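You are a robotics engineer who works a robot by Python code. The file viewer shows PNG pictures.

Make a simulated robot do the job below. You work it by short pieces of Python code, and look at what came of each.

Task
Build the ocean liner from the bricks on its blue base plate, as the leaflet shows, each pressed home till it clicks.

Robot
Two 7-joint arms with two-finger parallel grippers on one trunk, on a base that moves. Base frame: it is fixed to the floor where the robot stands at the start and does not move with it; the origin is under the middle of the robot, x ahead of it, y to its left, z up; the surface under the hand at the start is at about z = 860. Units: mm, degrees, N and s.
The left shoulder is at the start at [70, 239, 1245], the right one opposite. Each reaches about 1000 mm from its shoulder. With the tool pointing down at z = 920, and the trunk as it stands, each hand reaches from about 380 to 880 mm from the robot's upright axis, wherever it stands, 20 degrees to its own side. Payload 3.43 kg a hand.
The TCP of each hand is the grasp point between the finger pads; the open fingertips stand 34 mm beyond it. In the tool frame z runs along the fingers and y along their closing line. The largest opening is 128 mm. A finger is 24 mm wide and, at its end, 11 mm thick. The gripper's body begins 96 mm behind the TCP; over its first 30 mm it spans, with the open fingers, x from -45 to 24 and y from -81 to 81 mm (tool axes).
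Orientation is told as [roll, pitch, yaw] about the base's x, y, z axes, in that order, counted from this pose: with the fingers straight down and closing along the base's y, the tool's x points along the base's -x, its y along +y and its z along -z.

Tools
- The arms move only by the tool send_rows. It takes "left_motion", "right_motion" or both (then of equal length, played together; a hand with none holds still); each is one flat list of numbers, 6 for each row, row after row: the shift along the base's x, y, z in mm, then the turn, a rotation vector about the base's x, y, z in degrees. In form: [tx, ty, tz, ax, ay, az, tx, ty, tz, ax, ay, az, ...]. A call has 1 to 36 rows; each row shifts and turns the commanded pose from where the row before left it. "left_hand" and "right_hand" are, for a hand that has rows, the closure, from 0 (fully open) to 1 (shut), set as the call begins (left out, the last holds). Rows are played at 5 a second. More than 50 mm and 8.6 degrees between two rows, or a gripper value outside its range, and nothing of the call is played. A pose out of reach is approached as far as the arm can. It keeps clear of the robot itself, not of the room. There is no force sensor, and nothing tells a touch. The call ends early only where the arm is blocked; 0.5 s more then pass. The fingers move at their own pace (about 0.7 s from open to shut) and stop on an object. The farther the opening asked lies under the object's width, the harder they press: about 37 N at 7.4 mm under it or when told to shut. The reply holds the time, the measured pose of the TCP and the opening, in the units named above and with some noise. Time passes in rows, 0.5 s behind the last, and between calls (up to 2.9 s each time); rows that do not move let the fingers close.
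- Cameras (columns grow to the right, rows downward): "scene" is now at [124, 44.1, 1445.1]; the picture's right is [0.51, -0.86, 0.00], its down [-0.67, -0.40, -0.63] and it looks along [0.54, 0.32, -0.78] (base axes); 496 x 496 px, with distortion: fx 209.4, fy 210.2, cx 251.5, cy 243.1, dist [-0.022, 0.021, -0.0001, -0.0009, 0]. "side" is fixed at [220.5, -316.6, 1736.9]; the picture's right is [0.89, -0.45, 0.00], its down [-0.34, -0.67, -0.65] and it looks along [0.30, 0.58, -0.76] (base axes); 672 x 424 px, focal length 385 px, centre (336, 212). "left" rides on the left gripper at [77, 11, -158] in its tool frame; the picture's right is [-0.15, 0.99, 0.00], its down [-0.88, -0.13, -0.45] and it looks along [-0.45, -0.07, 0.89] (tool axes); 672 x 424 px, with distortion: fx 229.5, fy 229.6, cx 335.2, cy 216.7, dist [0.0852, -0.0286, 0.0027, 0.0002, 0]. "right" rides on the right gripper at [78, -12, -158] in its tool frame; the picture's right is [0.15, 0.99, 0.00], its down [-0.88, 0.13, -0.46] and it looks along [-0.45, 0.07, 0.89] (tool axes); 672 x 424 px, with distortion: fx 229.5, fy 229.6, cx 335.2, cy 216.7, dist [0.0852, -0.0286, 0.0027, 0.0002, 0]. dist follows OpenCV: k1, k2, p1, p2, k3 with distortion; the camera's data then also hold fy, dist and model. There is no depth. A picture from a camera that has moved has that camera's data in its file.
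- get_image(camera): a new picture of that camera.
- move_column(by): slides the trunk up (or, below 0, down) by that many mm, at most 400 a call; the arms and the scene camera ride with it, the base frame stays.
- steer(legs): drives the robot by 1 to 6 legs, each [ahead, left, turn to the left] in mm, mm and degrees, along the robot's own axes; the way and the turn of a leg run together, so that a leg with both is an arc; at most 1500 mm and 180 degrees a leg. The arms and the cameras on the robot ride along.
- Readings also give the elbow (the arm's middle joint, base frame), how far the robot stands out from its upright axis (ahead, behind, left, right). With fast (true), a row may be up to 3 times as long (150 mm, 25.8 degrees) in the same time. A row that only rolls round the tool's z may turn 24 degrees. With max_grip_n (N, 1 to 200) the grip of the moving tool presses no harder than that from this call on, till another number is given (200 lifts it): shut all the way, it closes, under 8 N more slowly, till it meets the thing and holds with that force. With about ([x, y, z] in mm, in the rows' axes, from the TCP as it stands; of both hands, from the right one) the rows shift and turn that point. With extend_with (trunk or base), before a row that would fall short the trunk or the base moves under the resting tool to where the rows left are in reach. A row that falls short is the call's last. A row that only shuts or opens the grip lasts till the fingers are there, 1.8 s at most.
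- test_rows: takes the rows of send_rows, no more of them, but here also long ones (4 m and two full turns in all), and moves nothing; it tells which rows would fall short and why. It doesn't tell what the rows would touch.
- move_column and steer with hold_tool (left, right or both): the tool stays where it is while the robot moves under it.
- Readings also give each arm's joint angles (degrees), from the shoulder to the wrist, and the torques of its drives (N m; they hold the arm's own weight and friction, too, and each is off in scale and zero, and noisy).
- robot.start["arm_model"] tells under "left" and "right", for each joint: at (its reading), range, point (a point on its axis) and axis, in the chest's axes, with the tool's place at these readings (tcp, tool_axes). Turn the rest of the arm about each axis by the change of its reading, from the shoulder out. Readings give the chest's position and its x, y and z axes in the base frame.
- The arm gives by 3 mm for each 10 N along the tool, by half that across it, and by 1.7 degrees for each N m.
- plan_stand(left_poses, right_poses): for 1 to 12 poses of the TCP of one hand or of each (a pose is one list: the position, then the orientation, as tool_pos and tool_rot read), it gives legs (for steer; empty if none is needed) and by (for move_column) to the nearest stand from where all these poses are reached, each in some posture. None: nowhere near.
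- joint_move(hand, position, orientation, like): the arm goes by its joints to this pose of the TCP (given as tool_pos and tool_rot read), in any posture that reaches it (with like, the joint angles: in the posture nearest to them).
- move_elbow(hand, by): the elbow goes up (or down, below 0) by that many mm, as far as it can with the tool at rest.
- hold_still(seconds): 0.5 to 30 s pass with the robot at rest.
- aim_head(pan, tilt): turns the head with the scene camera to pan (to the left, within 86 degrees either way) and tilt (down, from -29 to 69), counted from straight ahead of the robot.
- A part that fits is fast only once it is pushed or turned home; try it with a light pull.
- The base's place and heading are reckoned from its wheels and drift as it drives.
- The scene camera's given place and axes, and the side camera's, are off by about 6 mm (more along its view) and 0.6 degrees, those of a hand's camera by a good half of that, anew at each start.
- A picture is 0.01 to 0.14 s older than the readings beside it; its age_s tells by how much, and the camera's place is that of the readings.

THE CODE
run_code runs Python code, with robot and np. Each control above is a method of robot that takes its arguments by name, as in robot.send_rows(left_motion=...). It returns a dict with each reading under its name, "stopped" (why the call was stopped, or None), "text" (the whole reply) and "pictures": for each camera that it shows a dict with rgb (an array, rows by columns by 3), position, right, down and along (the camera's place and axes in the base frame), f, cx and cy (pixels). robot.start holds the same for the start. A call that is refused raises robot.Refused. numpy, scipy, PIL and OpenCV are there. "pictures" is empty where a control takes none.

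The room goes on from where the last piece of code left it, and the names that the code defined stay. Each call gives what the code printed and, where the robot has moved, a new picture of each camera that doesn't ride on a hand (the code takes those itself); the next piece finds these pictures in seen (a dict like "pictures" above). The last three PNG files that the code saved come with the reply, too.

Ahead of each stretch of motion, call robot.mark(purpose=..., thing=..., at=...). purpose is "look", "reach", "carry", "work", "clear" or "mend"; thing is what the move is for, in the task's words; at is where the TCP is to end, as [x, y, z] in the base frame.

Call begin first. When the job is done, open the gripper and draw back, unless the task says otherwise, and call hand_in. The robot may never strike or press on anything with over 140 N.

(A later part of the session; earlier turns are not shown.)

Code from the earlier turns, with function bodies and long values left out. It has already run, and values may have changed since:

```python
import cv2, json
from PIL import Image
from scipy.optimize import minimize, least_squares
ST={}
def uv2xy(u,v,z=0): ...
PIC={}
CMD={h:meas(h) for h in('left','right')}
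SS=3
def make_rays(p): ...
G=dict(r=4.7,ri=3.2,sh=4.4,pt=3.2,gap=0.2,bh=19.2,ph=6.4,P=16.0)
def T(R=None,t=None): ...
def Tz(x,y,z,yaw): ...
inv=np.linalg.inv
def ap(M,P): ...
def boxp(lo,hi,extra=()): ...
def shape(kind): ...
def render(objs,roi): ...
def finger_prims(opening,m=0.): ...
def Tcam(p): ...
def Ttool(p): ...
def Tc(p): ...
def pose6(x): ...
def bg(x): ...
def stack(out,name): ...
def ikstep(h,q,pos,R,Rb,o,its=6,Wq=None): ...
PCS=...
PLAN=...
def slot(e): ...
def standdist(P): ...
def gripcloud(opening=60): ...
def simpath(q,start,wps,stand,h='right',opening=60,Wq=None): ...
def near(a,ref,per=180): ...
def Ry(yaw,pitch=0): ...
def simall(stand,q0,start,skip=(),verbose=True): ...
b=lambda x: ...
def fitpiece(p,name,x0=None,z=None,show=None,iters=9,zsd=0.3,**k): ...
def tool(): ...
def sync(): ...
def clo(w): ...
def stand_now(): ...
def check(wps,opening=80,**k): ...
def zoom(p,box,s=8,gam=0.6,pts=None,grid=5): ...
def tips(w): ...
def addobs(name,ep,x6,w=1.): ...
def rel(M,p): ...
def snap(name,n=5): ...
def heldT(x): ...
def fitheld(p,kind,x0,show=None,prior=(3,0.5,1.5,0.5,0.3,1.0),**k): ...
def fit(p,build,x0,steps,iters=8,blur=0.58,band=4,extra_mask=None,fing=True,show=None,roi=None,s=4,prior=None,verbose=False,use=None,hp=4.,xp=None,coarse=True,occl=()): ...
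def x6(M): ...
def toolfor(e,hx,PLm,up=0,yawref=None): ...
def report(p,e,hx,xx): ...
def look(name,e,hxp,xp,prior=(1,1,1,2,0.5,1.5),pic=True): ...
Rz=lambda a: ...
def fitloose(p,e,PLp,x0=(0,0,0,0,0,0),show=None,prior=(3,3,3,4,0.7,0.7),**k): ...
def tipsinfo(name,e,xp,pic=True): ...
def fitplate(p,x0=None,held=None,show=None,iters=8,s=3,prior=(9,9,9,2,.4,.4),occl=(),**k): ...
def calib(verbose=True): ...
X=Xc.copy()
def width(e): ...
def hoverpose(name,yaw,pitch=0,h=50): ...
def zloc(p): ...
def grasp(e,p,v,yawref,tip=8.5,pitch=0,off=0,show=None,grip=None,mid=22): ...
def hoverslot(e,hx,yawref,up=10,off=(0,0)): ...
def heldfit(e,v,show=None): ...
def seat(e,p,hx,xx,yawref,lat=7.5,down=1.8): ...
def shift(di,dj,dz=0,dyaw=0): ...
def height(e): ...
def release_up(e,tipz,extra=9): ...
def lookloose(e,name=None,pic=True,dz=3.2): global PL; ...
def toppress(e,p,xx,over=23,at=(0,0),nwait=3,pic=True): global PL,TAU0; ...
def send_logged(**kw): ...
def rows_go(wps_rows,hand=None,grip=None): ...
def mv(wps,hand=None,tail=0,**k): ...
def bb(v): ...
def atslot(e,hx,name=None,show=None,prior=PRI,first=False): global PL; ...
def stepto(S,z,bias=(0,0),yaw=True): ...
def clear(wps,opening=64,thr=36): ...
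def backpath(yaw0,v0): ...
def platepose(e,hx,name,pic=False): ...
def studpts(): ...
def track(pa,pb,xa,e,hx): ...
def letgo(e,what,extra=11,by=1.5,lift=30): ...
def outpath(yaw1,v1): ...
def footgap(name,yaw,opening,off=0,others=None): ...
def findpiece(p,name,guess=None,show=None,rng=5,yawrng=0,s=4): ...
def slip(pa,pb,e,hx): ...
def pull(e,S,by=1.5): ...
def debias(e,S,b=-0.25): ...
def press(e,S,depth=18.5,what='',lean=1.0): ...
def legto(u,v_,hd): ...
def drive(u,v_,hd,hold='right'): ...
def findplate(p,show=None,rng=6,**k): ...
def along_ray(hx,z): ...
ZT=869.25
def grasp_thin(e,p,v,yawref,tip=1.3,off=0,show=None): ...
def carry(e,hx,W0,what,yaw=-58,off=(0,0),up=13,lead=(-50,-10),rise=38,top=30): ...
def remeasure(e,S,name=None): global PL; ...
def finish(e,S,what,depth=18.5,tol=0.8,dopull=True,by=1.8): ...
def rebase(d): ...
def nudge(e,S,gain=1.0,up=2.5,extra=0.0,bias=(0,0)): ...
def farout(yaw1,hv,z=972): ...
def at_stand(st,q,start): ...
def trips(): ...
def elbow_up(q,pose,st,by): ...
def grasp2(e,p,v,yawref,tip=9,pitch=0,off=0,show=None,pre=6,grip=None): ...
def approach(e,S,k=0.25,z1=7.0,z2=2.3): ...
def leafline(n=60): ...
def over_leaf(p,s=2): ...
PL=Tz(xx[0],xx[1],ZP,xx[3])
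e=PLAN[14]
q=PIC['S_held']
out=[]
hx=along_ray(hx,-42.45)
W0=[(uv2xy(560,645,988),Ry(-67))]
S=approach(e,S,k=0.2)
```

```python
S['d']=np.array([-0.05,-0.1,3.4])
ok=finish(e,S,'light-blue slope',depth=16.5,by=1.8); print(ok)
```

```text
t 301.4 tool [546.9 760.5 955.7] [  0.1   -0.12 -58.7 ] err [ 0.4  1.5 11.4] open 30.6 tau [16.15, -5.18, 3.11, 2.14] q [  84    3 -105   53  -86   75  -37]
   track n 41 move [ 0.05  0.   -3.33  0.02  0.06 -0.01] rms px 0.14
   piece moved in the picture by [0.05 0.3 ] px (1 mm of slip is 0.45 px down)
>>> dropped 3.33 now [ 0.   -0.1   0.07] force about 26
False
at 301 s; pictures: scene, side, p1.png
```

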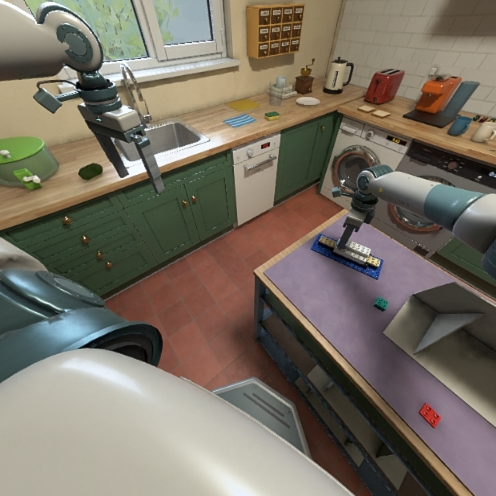

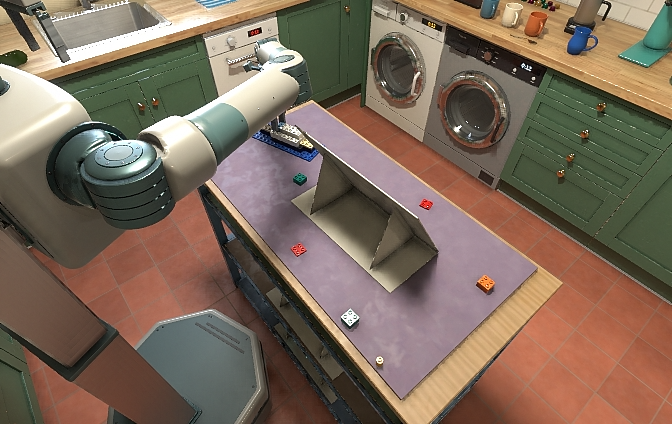

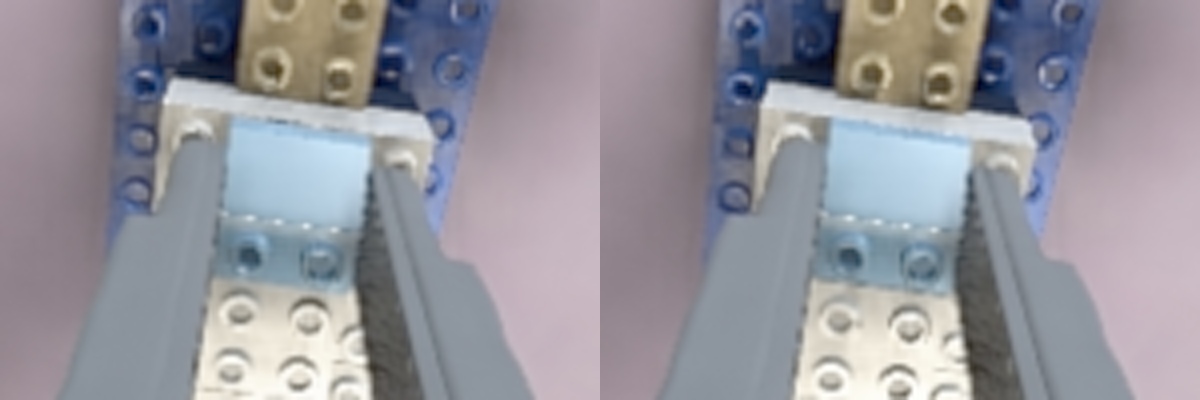

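```python
def slip2(pa,pb,e,hx,er=2):
    m=render([(shape(PCS[e[0]][0]),inv(X)@heldT(hx),1)],(0,0,672,424))[1::SS,1::SS]>0
    m=cv2.erode(m.astype(np.uint8),np.ones((2*er+1,2*er+1)))>0
    def g(p): a=cv2.GaussianBlur(p['f32'].mean(2),(0,0),0.7); return a
    A,B=g(pa),g(pb); ys,xs=np.nonzero(m)
    from scipy.ndimage import map_coordinates as mc
    def res(v): return mc(B,[ys+v[1],xs+v[0]],order=3)*v[2]+v[3]+v[4]*(ys-ys.mean())-A[ys,xs]
    s=least_squares(res,[0.01,0.01,1,0,0],loss='soft_l1',f_scale=3,diff_step=None,x_scale=[1,1,.1,10,1]); print('slip px',np.round(s.x[:2],2)); return s.x[:2]
slip2(S['p'],S['pp'],e,S['hx']); slip2(S['p'],S['pp'],e,S['hx'],3)
for pp in (S['p'],S['pp']): fitheld(pp,PCS['S'][0],S['hx'],prior=(0.02,0.3,3,0.5,0.02,0.02),iters=7,coarse=False)
```

```text
slip px [0.   0.03]
slip px [0.   0.02]
held [ -0.171  -0.185 -43.147 180.04    0.004  -0.102] [0.02  0.146 0.186 0.315 0.02  0.02 ] 26.5
held [ -0.173  -0.166 -41.631 180.119   0.005  -0.101] [0.02  0.139 0.166 0.315 0.02  0.02 ] 24.7
at 301 s; pictures: none, as the robot has not moved
```

```python
_slip_old=slip
def slip(pa,pb,e,hx): return slip2(pa,pb,e,hx)
print(pull(e,S,1.8))
```

```text
t 302.4 tool [544.8 760.3 959.1] [ -0.     0.12 -58.85] err [-1.7  1.4 -2.7] open 30.6 tau [34.3, -2.29, 11.96, -0.42] q [  85    3 -104   55  -86   75  -36]
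   track n 41 move [ 0.05 -0.01 -3.29  0.03  0.16  0.  ] rms px 0.15
slip px [-0.   -0.02]
>>> pull: hand rose by 3.5 and against the plate by 0.04
0.0422085072784113
at 302 s; pictures: scene, side
```

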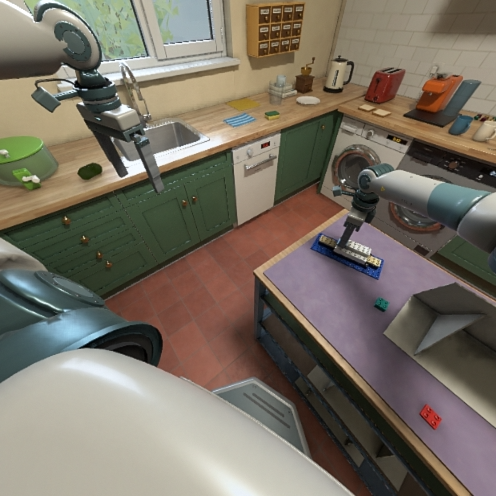

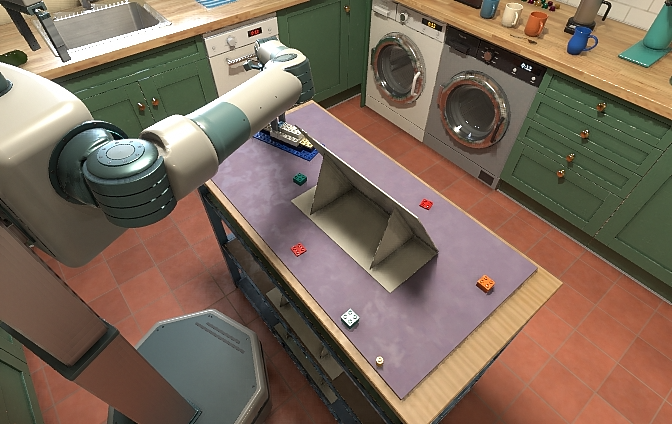

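```python
letgo(e,'light-blue slope',extra=12,by=1.8,lift=32)
e=PLAN[15]; c=CMD['right']; k,x,y,hd=PCS['Ga']
for pt in (-6,-8,-10,-12,-15):
    R=Ry(hd-90,pt); g=(np.array([x,y,ZT+8])-34*R[:,2],R); hv=(g[0]-R[:,2]*43,R)
    W=[(uv2xy(665,520,998),Ry(-61,pt*0.6)),(hv[0]-R[:,2]*16+uv2xy(4,16,0),R),hv]
    print(pt,simpath(ST['right_joint angles'],c,W+[g],stand_now(),opening=44)[2],[round(standdist(gripcloud(44)@R.T+P_[0]).min()) for P_ in (hv,g)])
```

```text
t 302.9 tool [547.5 761.4 956.3] [ -0.06  -0.04 -58.72] err [ 0.9  2.4 -2.8] open 30.6 tau [32.97, -2.28, 10.97, -1.84] q [  85    3 -105   55  -86   75  -36]
t 304.3 tool [546.1 761.4 987.8] [ -0.02  -0.1  -58.71] err [-0.5  2.5 -3.3] open 43.2 tau [33.73, -1.11, 12.45, -1.01] q [  87    4 -104   57  -85   77  -35]
-6 {'err': np.float64(0.0), 'grip': 21, 'arm': 6, 'jm': (27, 2), 'n': 8, 'elb': array([ 606.,  113., 1290.])} [21, 21]
-8 {'err': np.float64(0.0), 'grip': 26, 'arm': 6, 'jm': (27, 2), 'n': 8, 'elb': array([ 607.,  124., 1292.])} [28, 26]
-10 {'err': np.float64(0.0), 'grip': 31, 'arm': 8, 'jm': (27, 2), 'n': 8, 'elb': array([ 608.,  134., 1293.])} [34, 31]
-12 {'err': np.float64(0.0), 'grip': 36, 'arm': 11, 'jm': (27, 2), 'n': 8, 'elb': array([ 609.,  144., 1294.])} [40, 36]
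-15 {'err': np.float64(0.0), 'grip': 43, 'arm': 17, 'jm': (27, 2), 'n': 7, 'elb': array([ 609.,  160., 1295.])} [49, 43]
at 304 s; pictures: scene, side
```

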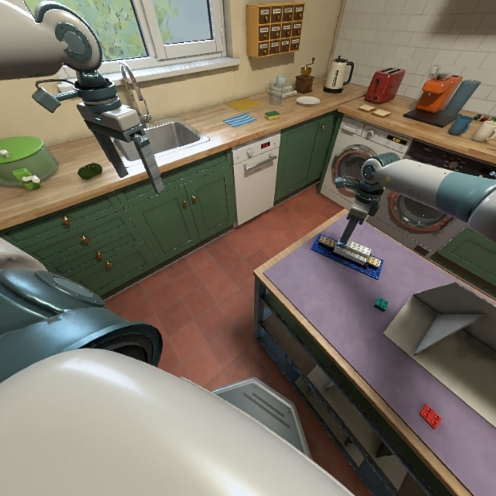

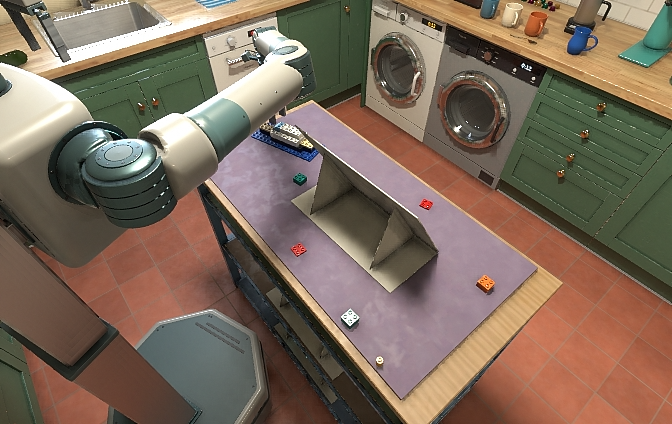

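```python
pt=-18; R=Ry(hd-90,pt); g=(np.array([x,y,ZT+9])-34*R[:,2],R); hv=(g[0]-R[:,2]*43,R)
W=[(uv2xy(665,525,1000),Ry(-61,pt*0.6)),(hv[0]-R[:,2]*18+uv2xy(4,16,0),R),hv]
r=check(W+[g],44); assert 'every row' in r['text']
robot.mark(purpose='reach',thing='teal 2x2 brick',at=list(np.round(g[0])))
mv(W,tail=1)
p=snap('Ga_above'); out=[]
v=findpiece(p,'Ga',show=out,rng=2.5,yawrng=0); stack(out,'p1.png'); Image.fromarray(zoom(seen['scene'] if False else robot.get_image(camera='scene')['pictures']['scene'],(330,180,496,340),5,grid=0)).save('p2.png')
print(simpath(ST['right_joint angles'],CMD['right'],[g],stand_now(),opening=44)[2])
```

```text
sim [  88.   22. -118.   95.  -96.   80.   -6.] {'err': np.float64(0.0), 'grip': 50, 'arm': 20, 'jm': (27, 2), 'n': 7, 'elb': array([ 608.,  175., 1296.])}
7 rows: every row is in reach
t 306.0 tool [510.2 551.1 950.5] [  0.02 -17.88 -65.66] err [-2.6  1.1 -1. ] open 43.2 tau [27.54, -2.67, 12.19, -0.85] q [  92   21 -117   96  -93   82   -5]
   elbow [ 605.  180. 1323.]
Ga [521.215 529.061 869.479  24.59 ] [0.157 0.258 0.365 0.24 ] 16.9 moved [-1.5  0.7 -0. ]
{'err': np.float64(0.0), 'grip': 50, 'arm': 21, 'jm': (28, 3), 'n': 1, 'elb': array([ 607.,  177., 1299.])}
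at 306 s; pictures: scene, side, p1.png, p2.png
```

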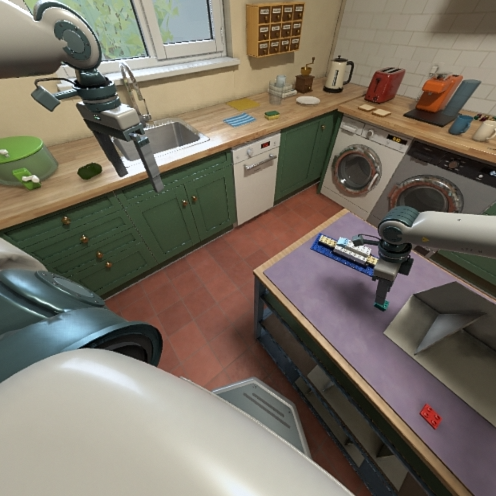

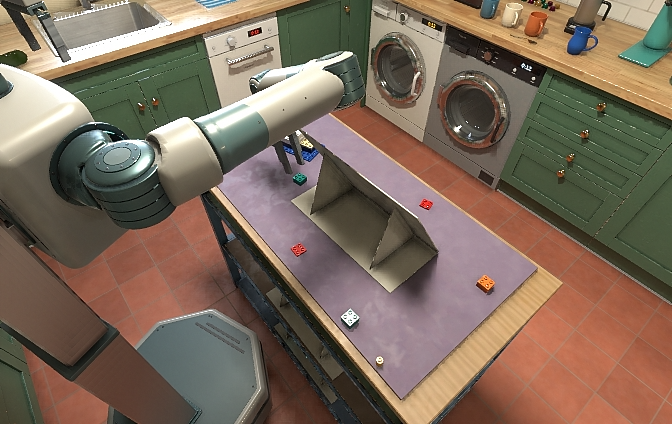

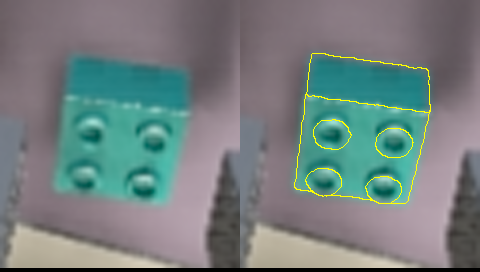

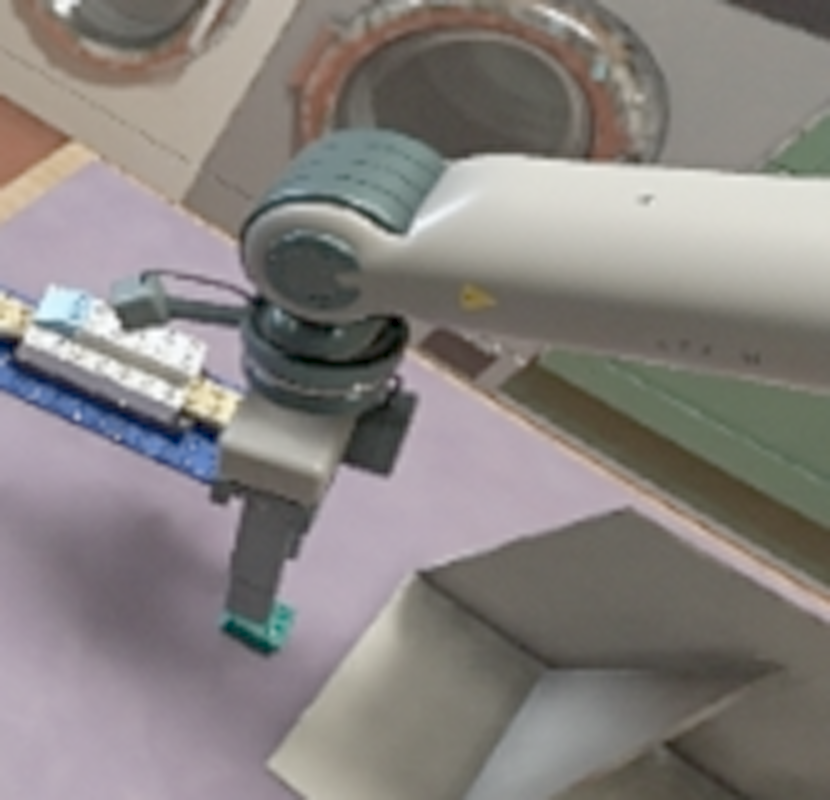

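```python
out=[]; hx=grasp(e,p,v,-65,tip=9,pitch=-18,off=2,show=out); stack(out,'p1.png'); print(hx)
```

```text
t 307.3 tool [520.4 537.5 908.7] [ -0.01 -17.96 -65.17] err [ 0.1  1.8 -3.1] open 43.2 tau [28.77, 0.22, 11.37, 0.33] q [  89   22 -118   94  -96   79   -6]
t 307.8 tool [519.1 537.8 910.4] [ -0.16 -18.   -65.09] err [-1.2  2.1 -1.4] open 30.6 tau [28.18, -2.33, 12.68, 0.57] q [  89   21 -118   94  -96   79   -6]
held [ -4.311   0.038 -40.979  90.059  17.999  -0.064] [0.176 0.075 0.375 0.244 0.02  0.02 ] 16.8
expected [ -4.047  -0.1   -40.968  89.696  18.002  -0.065]
[ -4.311   0.038 -40.979  90.059  17.999  -0.064]
at 308 s; pictures: scene, side, p1.png
```

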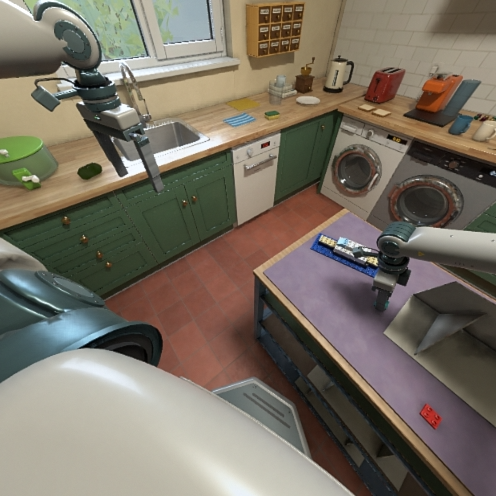

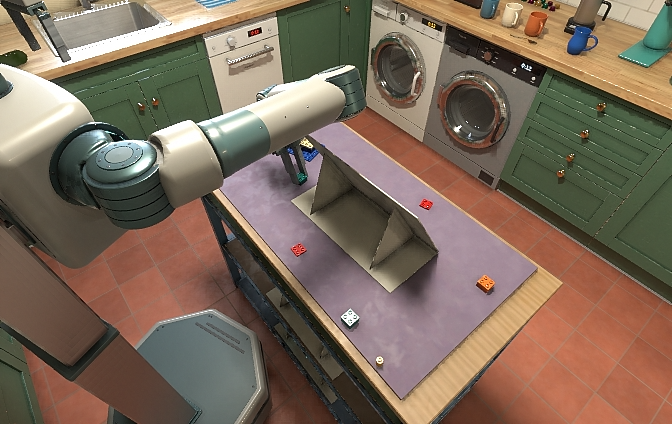

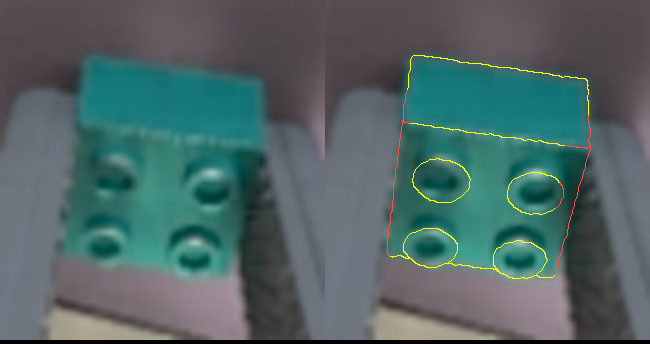

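```python
hx=along_ray(hx,-41.0); c=CMD['right']; R=c[1]
W0=[(c[0]-R[:,2]*62+uv2xy(6,4,0),R),(uv2xy(668,480,1008),Ry(-62,-18))]
S=carry(e,hx,W0,'teal 2x2 brick',yaw=-58,off=(0,0),up=14.5,lead=(-22,-18),rise=2,top=16)
```

```text
tight: []
sim [  90.    2. -113.   55.  -87.   87.  -35.] {'err': np.float64(0.0), 'grip': 47, 'arm': 21, 'jm': (25, 2), 'n': 7, 'elb': array([ 576.,  318., 1310.])}
7 rows: every row is in reach
t 309.8 tool [586.2 701.7 985.9] [ -0.17 -18.   -58.71] err [ 0.3  1.5 -2.2] open 30.6 tau [32.73, -0.48, 9.43, -2.48] q [  89    2 -112   54  -88   86  -35]
   elbow [ 573.  318. 1312.]
held [ -4.353  -0.008 -40.986  90.178  17.997  -0.064] [0.082 0.061 0.145 0.21  0.02  0.02 ] 29.4
plate [564.028 732.826 869.684 121.221  -0.103   0.029] 25.7
piece against its seat: dx,dy,dz,yaw,roll,pitch [ 1.31 -2.83 11.86  0.15  0.03  0.24]
   along i, j, up: [ 1.31 -2.83 11.86] yaw 0.15 tool height 52.19
at 310 s; pictures: scene, side, p1.png
```

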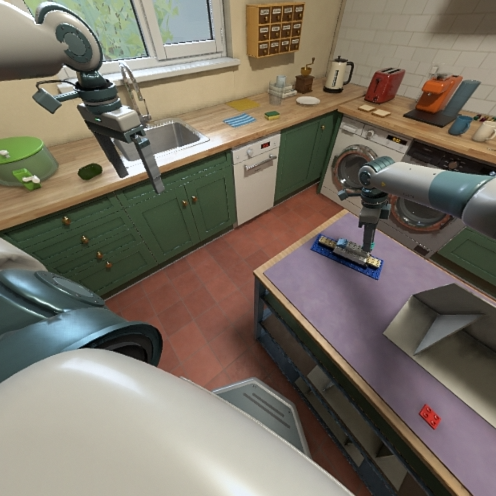

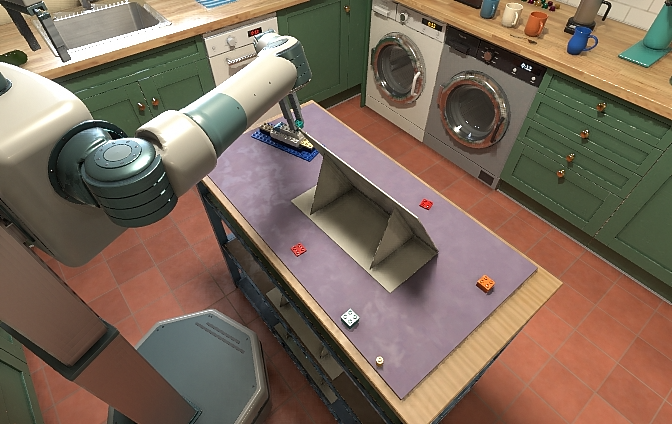

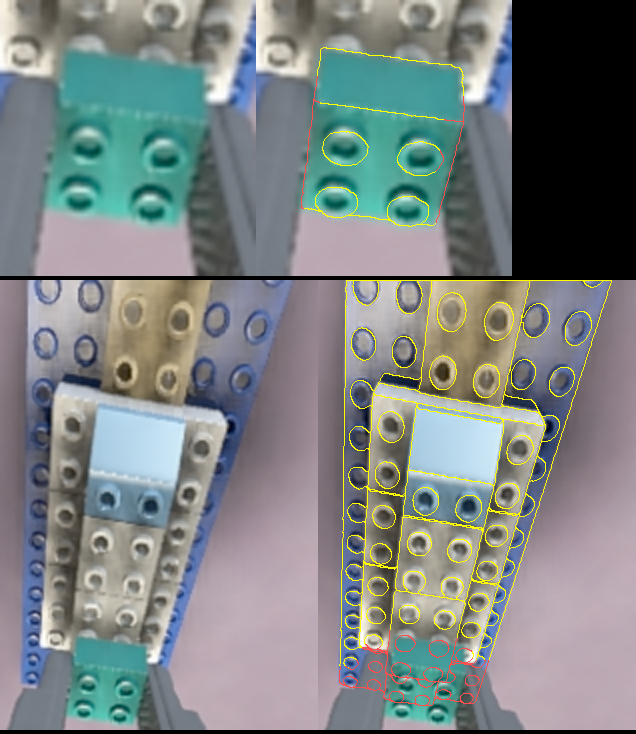

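```python
print(list(PIC.keys())); 
import os,glob; print(sorted(glob.glob('*.png'))); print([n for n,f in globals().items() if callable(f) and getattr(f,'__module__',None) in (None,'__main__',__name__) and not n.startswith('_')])
```

```text
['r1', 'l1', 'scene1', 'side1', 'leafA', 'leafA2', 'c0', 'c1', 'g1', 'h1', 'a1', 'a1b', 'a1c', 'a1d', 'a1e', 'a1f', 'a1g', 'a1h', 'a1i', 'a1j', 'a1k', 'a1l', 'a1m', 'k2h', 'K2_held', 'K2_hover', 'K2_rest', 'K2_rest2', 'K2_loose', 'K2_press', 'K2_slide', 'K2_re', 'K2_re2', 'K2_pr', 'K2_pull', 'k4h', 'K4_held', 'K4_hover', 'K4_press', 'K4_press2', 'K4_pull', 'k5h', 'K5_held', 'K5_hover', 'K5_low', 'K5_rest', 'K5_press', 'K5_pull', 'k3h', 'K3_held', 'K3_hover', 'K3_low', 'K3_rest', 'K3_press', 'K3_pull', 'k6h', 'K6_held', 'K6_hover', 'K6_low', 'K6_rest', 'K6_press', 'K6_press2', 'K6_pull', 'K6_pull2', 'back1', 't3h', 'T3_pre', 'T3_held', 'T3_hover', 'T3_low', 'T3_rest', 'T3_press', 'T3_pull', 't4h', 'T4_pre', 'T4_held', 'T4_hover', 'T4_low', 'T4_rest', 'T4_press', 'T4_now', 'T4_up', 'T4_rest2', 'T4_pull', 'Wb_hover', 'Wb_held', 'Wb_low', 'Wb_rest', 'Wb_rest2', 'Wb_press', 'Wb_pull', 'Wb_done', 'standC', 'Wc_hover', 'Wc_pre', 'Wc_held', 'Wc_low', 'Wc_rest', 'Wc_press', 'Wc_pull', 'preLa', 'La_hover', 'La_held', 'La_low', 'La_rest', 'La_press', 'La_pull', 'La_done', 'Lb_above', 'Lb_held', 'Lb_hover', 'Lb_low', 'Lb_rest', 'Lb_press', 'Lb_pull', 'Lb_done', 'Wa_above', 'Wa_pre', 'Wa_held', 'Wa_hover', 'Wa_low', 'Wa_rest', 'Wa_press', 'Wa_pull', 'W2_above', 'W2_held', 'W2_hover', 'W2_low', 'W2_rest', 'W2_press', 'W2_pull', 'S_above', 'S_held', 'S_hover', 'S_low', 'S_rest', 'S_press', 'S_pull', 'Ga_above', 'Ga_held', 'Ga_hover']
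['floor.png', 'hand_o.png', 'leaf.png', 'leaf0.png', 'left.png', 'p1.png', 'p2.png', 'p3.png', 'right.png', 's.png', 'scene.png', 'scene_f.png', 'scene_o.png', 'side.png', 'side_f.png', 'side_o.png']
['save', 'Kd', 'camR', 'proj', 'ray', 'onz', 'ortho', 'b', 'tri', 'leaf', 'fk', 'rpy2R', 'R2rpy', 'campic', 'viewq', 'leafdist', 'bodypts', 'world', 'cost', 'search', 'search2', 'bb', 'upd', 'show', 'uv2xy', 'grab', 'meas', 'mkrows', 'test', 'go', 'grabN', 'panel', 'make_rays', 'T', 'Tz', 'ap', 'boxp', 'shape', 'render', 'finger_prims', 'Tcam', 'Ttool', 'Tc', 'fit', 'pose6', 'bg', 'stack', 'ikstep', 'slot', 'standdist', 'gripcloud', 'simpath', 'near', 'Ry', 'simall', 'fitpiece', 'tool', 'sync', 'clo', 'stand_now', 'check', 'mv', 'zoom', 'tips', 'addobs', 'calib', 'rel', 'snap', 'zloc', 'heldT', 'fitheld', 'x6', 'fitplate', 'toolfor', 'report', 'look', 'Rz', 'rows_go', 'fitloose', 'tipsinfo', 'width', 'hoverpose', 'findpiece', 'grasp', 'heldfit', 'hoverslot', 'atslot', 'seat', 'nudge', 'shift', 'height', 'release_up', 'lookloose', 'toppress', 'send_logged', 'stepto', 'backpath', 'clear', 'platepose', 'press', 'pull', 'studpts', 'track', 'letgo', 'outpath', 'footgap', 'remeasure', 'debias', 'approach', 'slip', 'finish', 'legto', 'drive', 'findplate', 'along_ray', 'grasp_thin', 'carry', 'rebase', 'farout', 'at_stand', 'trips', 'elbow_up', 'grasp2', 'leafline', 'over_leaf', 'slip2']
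at 310 s; pictures: none, as the robot has not moved
```

View leaf.png

```text
The path leaf.png is not an absolute path, it should start with `/`. Maybe you meant /leaf.png?
```

```python
print(os.getcwd())
im=Image.open('leaf.png'); print(im.size); im.save('p1.png')
```

```text
/workdir/runs/start0
(1408, 1008)
at 310 s; pictures: p1.png
```

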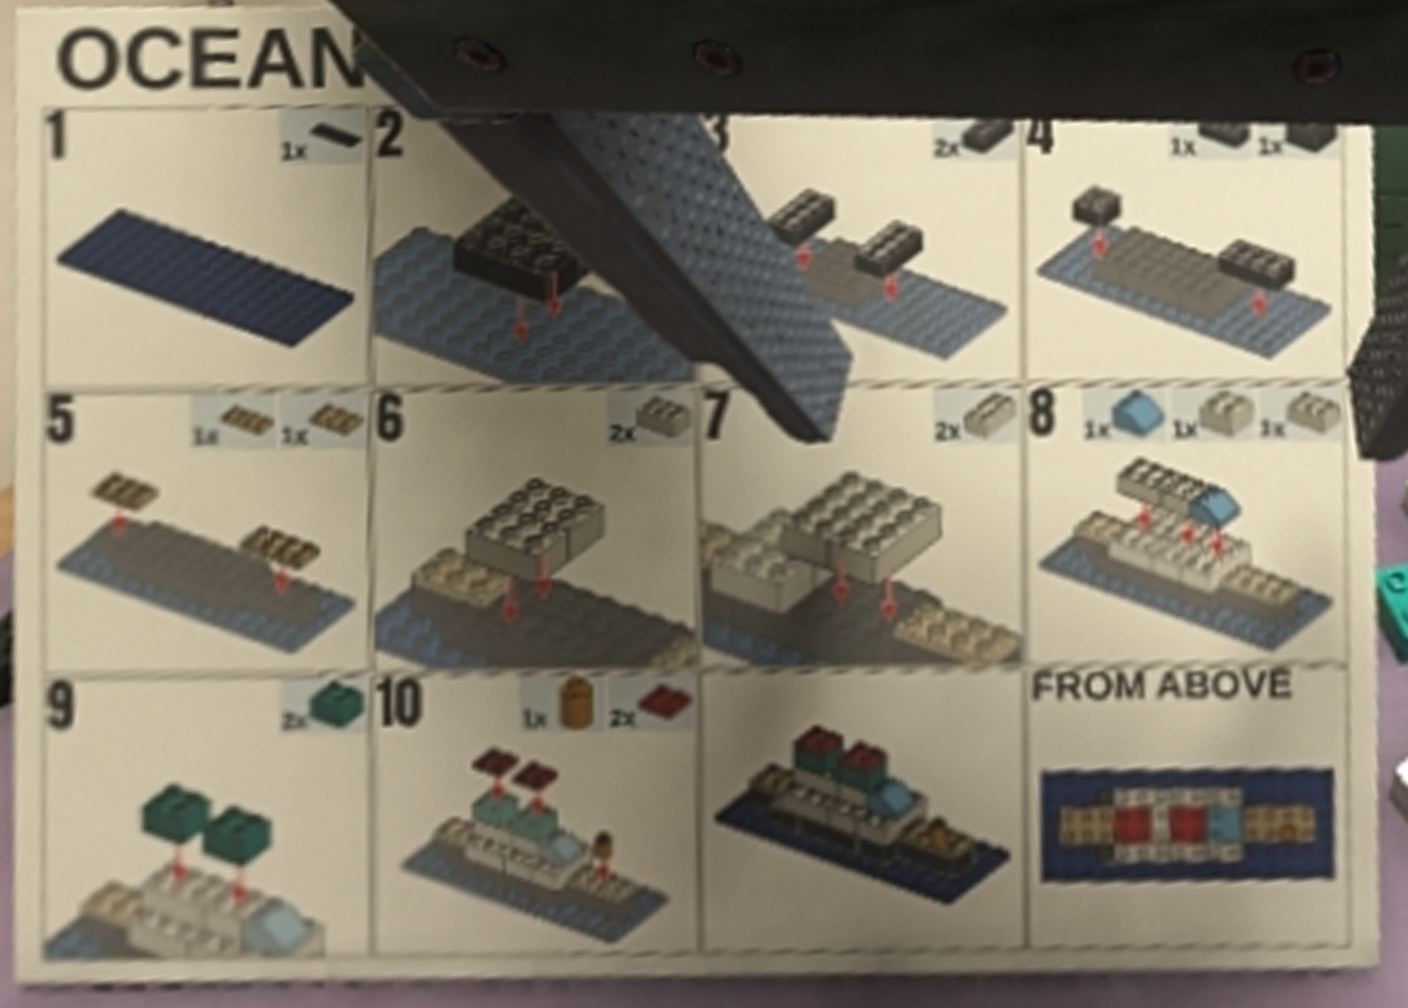

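```python
S=debias(e,S,0.0); print(S['d']); S=approach(e,S,k=0.15,z1=7.0)
```

```text
[ 1.308 -2.839 11.861]
t 310.5 tool [583.3 700.6 981.5] [ -0.24 -18.11 -58.72] err [-1.1  2.6 -1.7] open 30.6 tau [32.88, -3.22, 10.35, -2.09] q [  89    2 -112   54  -88   86  -35]
plate [562.544 733.69  869.419 121.165  -0.049   0.084] 26.0
plate [562.541 733.687 869.378 121.164  -0.035   0.084] 26.0
   along i, j, up: [ 0.26 -0.57  7.76] yaw 0.17 tool height 48.08
t 311.4 tool [584.9 699.3 977. ] [ -0.16 -18.2  -58.68] err [ 0.9  1.8 -0.8] open 30.6 tau [31.4, -2.1, 10.4, -1.91] q [  89    2 -112   54  -88   86  -35]
plate [564.285 733.07  870.04  121.208  -0.043   0.123] 26.0
plate [564.29  733.067 870.017 121.203  -0.038   0.121] 26.0
   along i, j, up: [-0.39 -0.16  2.63] yaw 0.2 tool height 42.94
at 311 s; pictures: scene, side, p1.png
```

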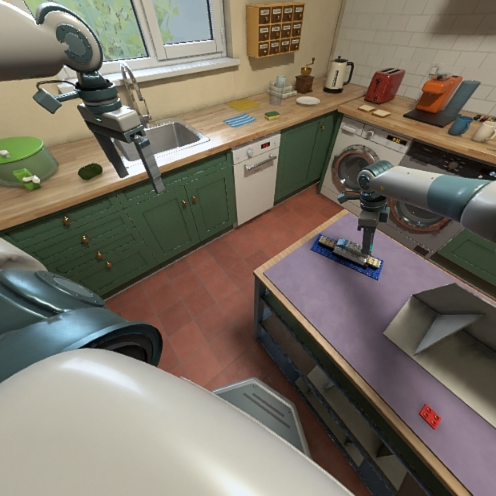

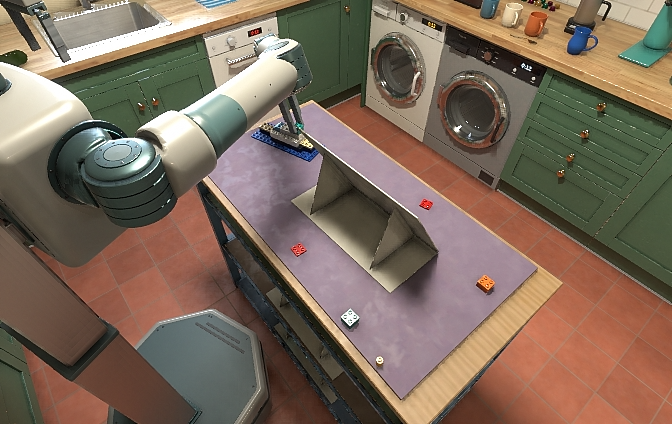

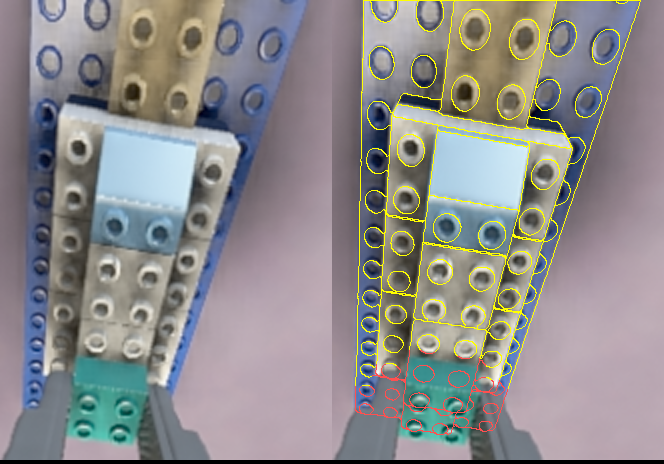

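```python
S['d']=np.array([0.1,-0.15,3.4])
ok=finish(e,S,'teal 2x2 brick',depth=15.5,by=1.8); print(ok)
```

```text
t 312.4 tool [583.5 699.8 972.8] [  0.04 -18.29 -58.78] err [-0.4  2.5 10.5] open 30.6 tau [15.5, -1.6, 3.13, -0.19] q [  88    1 -112   53  -89   86  -35]
   track n 39 move [-0.1   0.01 -3.56 -0.11  0.1  -0.03] rms px 0.27
slip px [0.   0.03]
>>> dropped 3.56 now [-0.   -0.14 -0.16] force about 29
t 313.4 tool [584.  698.8 975.2] [ -0.32 -18.22 -58.58] err [ 0.   1.5 -3.6] open 30.6 tau [33.44, -2.27, 11.83, -1.24] q [  89    2 -112   55  -88   86  -34]
   track n 39 move [-0.1   0.12 -3.37 -0.11 -0.4  -0.12] rms px 0.28
slip px [ 0.   -0.01]
>>> pull: hand rose by 2.5 and against the plate by 0.19
True
at 313 s; pictures: scene, side, p1.png
```

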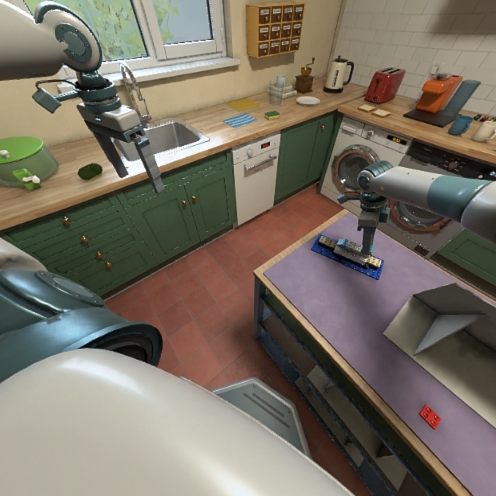

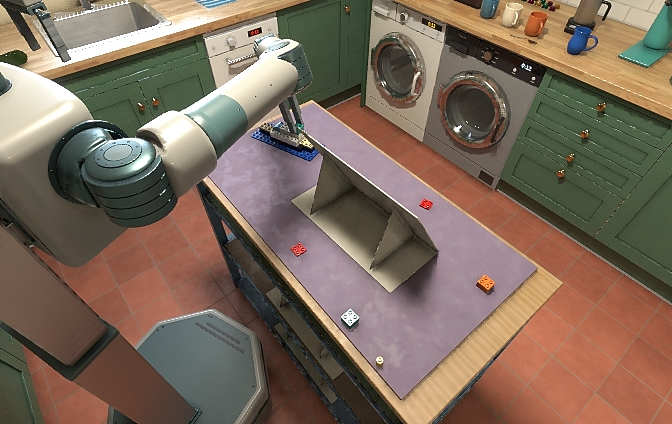

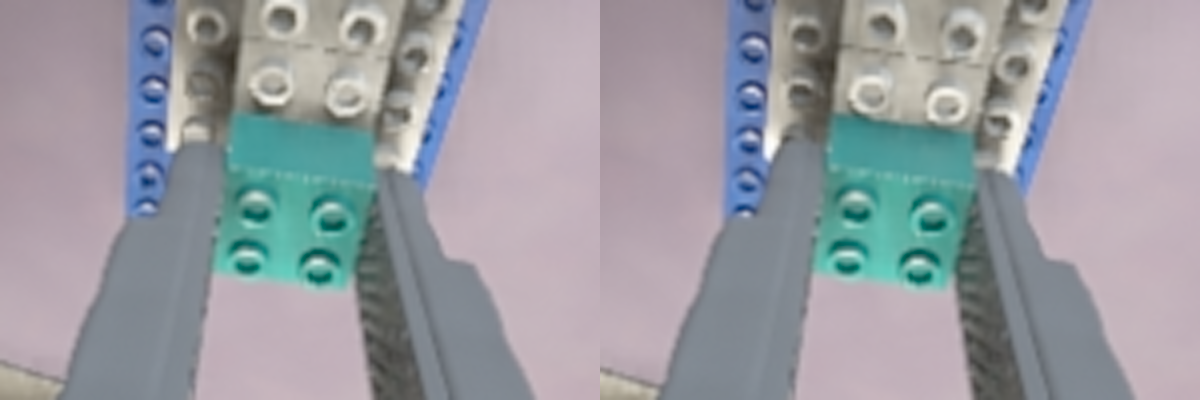

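```python
rows_go([shift(0,0,-3.2)])
p=snap('Ga_back'); m=track(S['p'],p,S['xx'],e,S['hx']); m=track(S['pp'],p,S['xx'],e,S['hx']); slip(S['pp'],p,e,S['hx'])
```

```text
t 314.2 tool [583.1 700.3 972.6] [ -0.28 -17.92 -58.55] err [-0.9  2.9 -3. ] open 30.6 tau [33.9, -3.24, 11.1, -1.08] q [  88    2 -112   55  -88   86  -34]
   track n 39 move [-0.09  0.02 -3.34  0.   -0.26 -0.06] rms px 0.26
   track n 37 move [-0.05 -0.03 -0.01  0.15 -0.38 -0.03] rms px 0.13
slip px [ 0.   -0.01]
at 314 s; pictures: scene, side
```

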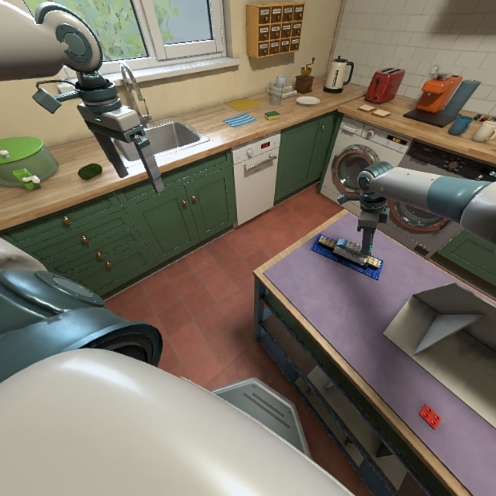

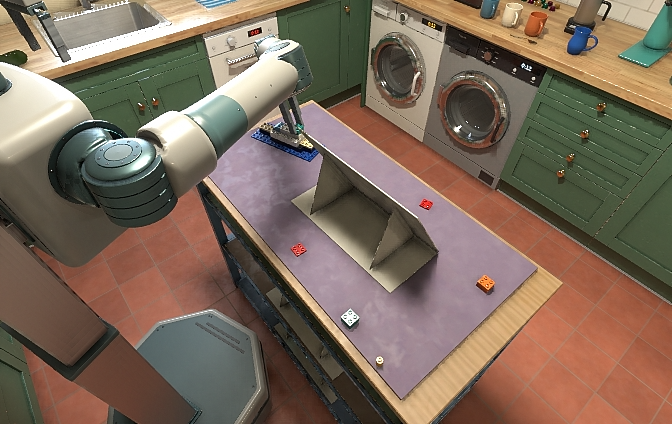

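```python
letgo(e,'teal 2x2 brick',extra=12,by=0,lift=32)
e=PLAN[16]; c0=CMD['right']; q0=np.array(ST['right_joint angles'])
findpiece(PIC['Wc_pre'],'Rb',guess=(823,264,30.4),rng=0,show='p1.png')
def nearout(yaw1,v1):
    W=[(uv2xy(620,520,1005),Ry(-62,-8)),(uv2xy(520,470,980),Ry(-68)),(uv2xy(474,360,964),Ry(max(yaw1,-78)))]
    if v1<60: W.append((uv2xy(472,110,958),Ry(max(-88,min(yaw1,-60)))))
    if v1<-100: W.append((uv2xy(462,-70,958),Ry(max(-98,min(yaw1,-60)))))
    return W
TR2={'Gb':nearout(-74,-68)+[hoverpose('Gb',-74,h=50),hoverpose('Gb',-74,h=8)],
     'Ra':nearout(-80,178)+[hoverpose('Ra',-80,h=45),hoverpose('Ra',-80,h=1.5)],
     'Y':nearout(-60,-186)+[hoverpose('Y',-60,h=50),hoverpose('Y',-60,h=8)],
     'Rb':farout(-60,hoverpose('Rb',-60,h=45))+[hoverpose('Rb',-60,h=1.5)],
     'bow':[((PL@slot(PLAN[19]))[:3,3]+[0,0,42],Ry(-58))]}
for st in [stand_now(),(10,370,33,1322),(0,360,34,1322),(10,400,33,1322),(0,380,32,1322),(20,400,30,1322),(20,380,28,1322),(10,380,30,1322),(-10,360,33,1322)]:
    q,e1=at_stand(st,q0,c0); line=[]
    for n,W in TR2.items():
        q1,end,i1=simpath(q,c0,W,st,opening=44); line.append(f"{n} e{i1['err']:.0f} g{i1['grip']} a{i1['arm']} j{i1['jm'][1]}:{i1['jm'][0]}")
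    print(np.round(st),' | '.join(line))
```

```text
t 315.9 tool [ 583.9  698.9 1004.6] [ -0.25 -17.96 -58.58] err [ 0.   1.6 -3. ] open 43.7 tau [33.11, -2.06, 11.4, -1.88] q [  91    3 -111   56  -87   88  -34]
Rb [824.122 262.16  869.692  30.27 ] [0.061 0.109 0.199 0.091] 20.0 moved [ 1.1 -1.8 -0.1]
[  32.  359.   34. 1326.] Gb e0 g49 a76 j4:2 | Ra e0 g45 a76 j4:2 | Y e0 g45 a77 j4:2 | Rb e0 g49 a54 j2:26 | bow e0 g165 a82 j2:15
[  10  370   33 1322] Gb e0 g49 a80 j4:6 | Ra e0 g45 a80 j4:6 | Y e0 g45 a80 j4:6 | Rb e0 g49 a40 j2:25 | bow e0 g165 a95 j2:12
[   0  360   34 1322] Gb e0 g49 a81 j4:7 | Ra e0 g45 a81 j4:7 | Y e0 g45 a81 j4:7 | Rb e0 g49 a38 j2:24 | bow e0 g165 a100 j2:6
[  10  400   33 1322] Gb e0 g49 a80 j4:6 | Ra e0 g45 a81 j4:5 | Y e0 g45 a81 j4:6 | Rb e0 g49 a38 j6:28 | bow e0 g165 a87 j2:20
[   0  380   32 1322] Gb e0 g49 a82 j4:8 | Ra e0 g45 a82 j4:8 | Y e0 g45 a82 j4:8 | Rb e0 g49 a32 j2:24 | bow e0 g165 a100 j2:10
[  20  400   30 1322] Gb e0 g49 a80 j4:6 | Ra e0 g45 a81 j4:6 | Y e0 g45 a80 j4:6 | Rb e0 g49 a37 j2:25 | bow e0 g165 a89 j2:15
[  20  380   28 1322] Gb e0 g49 a81 j4:7 | Ra e0 g45 a81 j4:7 | Y e0 g45 a81 j4:7 | Rb e0 g49 a34 j2:19 | bow e0 g165 a99 j2:4
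[  10  380   30 1322] Gb e0 g49 a81 j4:7 | Ra e0 g45 a82 j4:7 | Y e0 g45 a81 j4:7 | Rb e0 g49 a33 j2:21 | bow e0 g165 a99 j2:7
[ -10  360   33 1322] Gb e0 g49 a83 j4:9 | Ra e0 g45 a83 j4:9 | Y e0 g45 a83 j4:9 | Rb e0 g49 a29 j2:21 | bow e14 g165 a89 j2:9
at 316 s; pictures: scene, side, p1.png
```

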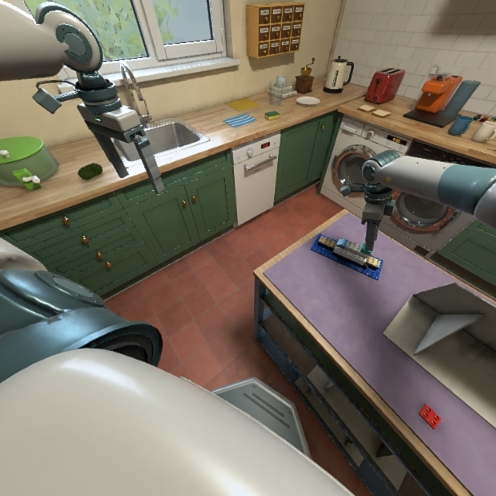

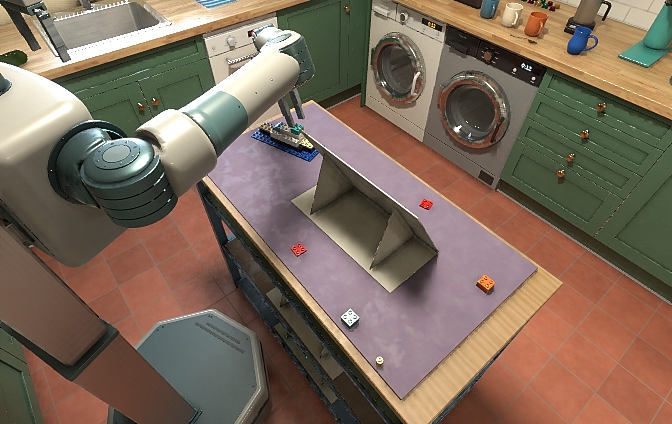

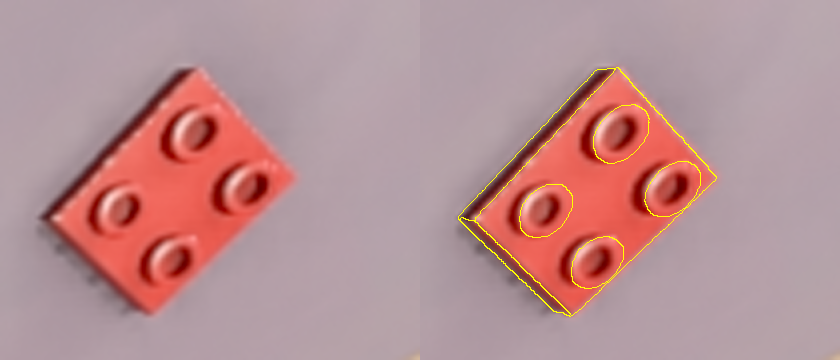

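```python
hv=hoverpose('Gb',-74,h=50)
W=[(uv2xy(620,520,1005),Ry(-62,-8)),(uv2xy(520,470,980),Ry(-68)),(uv2xy(478,360,960),Ry(-74)),(uv2xy(480,110,954),Ry(-74)),(hv[0]+uv2xy(20,70,4),hv[1]),hv]
clear(W,44); check(W,44); check(W+[hoverpose('Gb',-74,h=8)],44)
check(TR2['Ra'],44)
```

```text
tight: []
sim [  98.  114. -122.  134. -110.   75.  -48.] {'err': np.float64(0.0), 'grip': 48, 'arm': 74, 'jm': (3, 4), 'n': 19, 'elb': array([ 185., -273., 1288.])}
19 rows: every row is in reach
sim [  97.  111. -130.  131. -115.   68.  -45.] {'err': np.float64(0.0), 'grip': 48, 'arm': 74, 'jm': (3, 4), 'n': 20, 'elb': array([ 205., -273., 1287.])}
20 rows: every row is in reach
sim [  86.   64. -126.  139. -123.   67.   16.] {'err': np.float64(0.0), 'grip': 45, 'arm': 76, 'jm': (2, 4), 'n': 14, 'elb': array([ 505., -123., 1291.])}
14 rows: every row is in reach
at 316 s; pictures: scene, side
```

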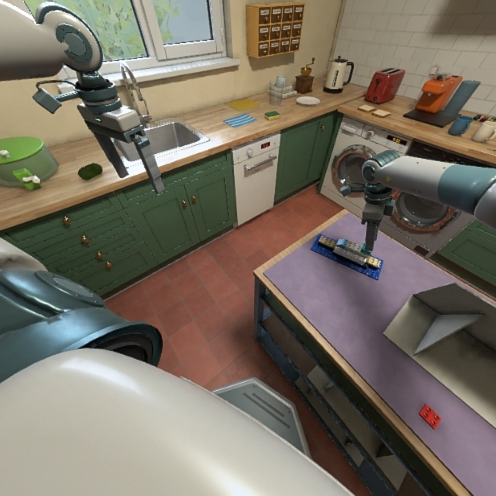

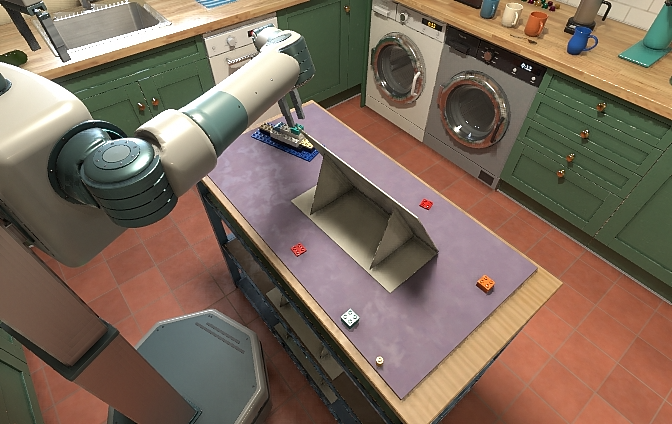

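```python
robot.mark(purpose='reach',thing='teal 2x2 brick',at=list(np.round(hv[0]-[0,0,42])))
mv(W,tail=1)
p=snap('Gb_above'); out=[]
v=findpiece(p,'Gb',show=out,rng=2.5,yawrng=0)
try: findpiece(p,'Y',show=out,rng=2.5)
except Exception as ex: print(ex)
stack(out,'p1.png'); Image.fromarray(p['rgb']).save('p2.png')
```

```text
t 320.2 tool [438.6  35.6 951.9] [ -0.19   0.06 -73.87] err [-0.3 -0.  -1.4] open 43.7 tau [-1.48, -3.71, 11.67, 3.62] q [  92  112 -119  134 -110   72  -46]
   elbow [ 193. -274. 1302.]
Gb [440.419  35.328 868.756  16.078] [0.089 0.159 0.424 0.292] 21.5 moved [ 1.6 -0.3  0.2]
Y [450.475 -83.746 868.59   -0.   ] [0.207 0.441 0.495 0.001] 13.8 moved [ 1.4 -0.8  0. ]
at 320 s; pictures: scene, side, p1.png, p2.png
```

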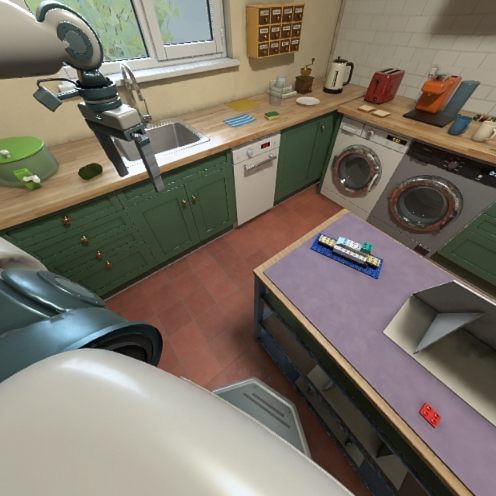

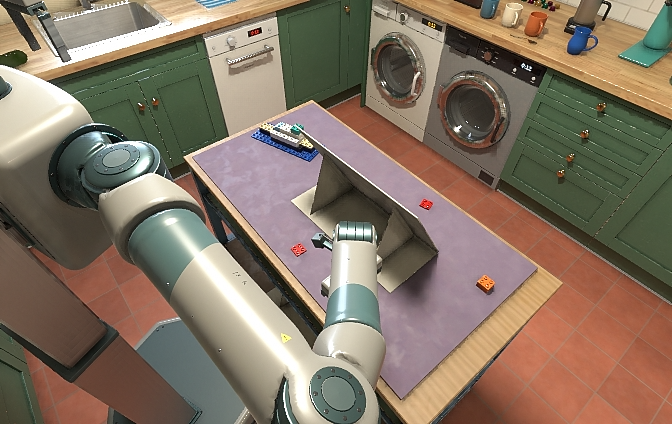

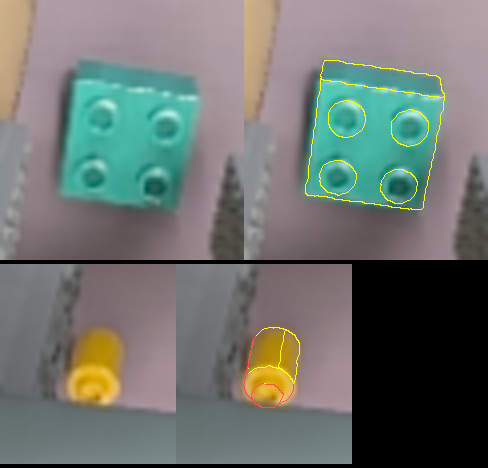

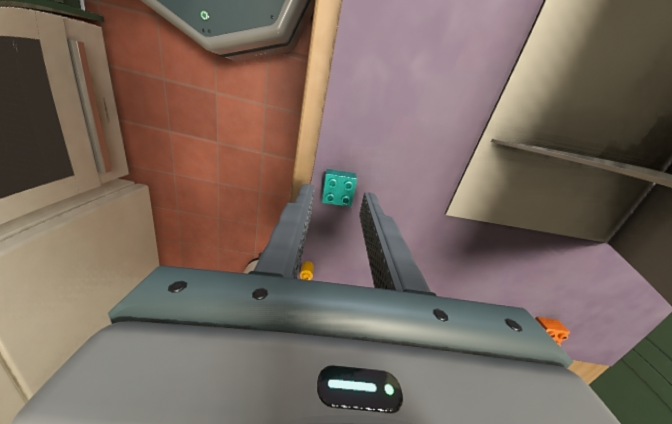

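```python
out=[]; hx=grasp(e,p,v,-74,tip=8,show=out); stack(out,'p1.png'); print(hx)
```

```text
t 321.6 tool [439.3  37.2 910.7] [ -0.14  -0.09 -73.99] err [-1.4  1.9 -1.4] open 43.7 tau [0.45, -3.22, 8.63, 3.53] q [  92  108 -127  131 -115   65  -44]
t 322.3 tool [439.6  36.9 910.9] [ -0.3    0.05 -73.94] err [-1.1  1.5 -1.3] open 30.1 tau [0.6, -1.01, 10.48, 3.7] q [  92  108 -127  131 -115   65  -44]
held [  1.549   0.254 -41.776  90.399  -0.053  -0.3  ] [0.177 0.083 0.401 0.313 0.02  0.02 ] 18.6
expected [  1.752  -0.1   -41.494  90.019  -0.051  -0.302]
[  1.549   0.254 -41.776  90.399  -0.053  -0.3  ]
at 322 s; pictures: scene, side, p1.png
```

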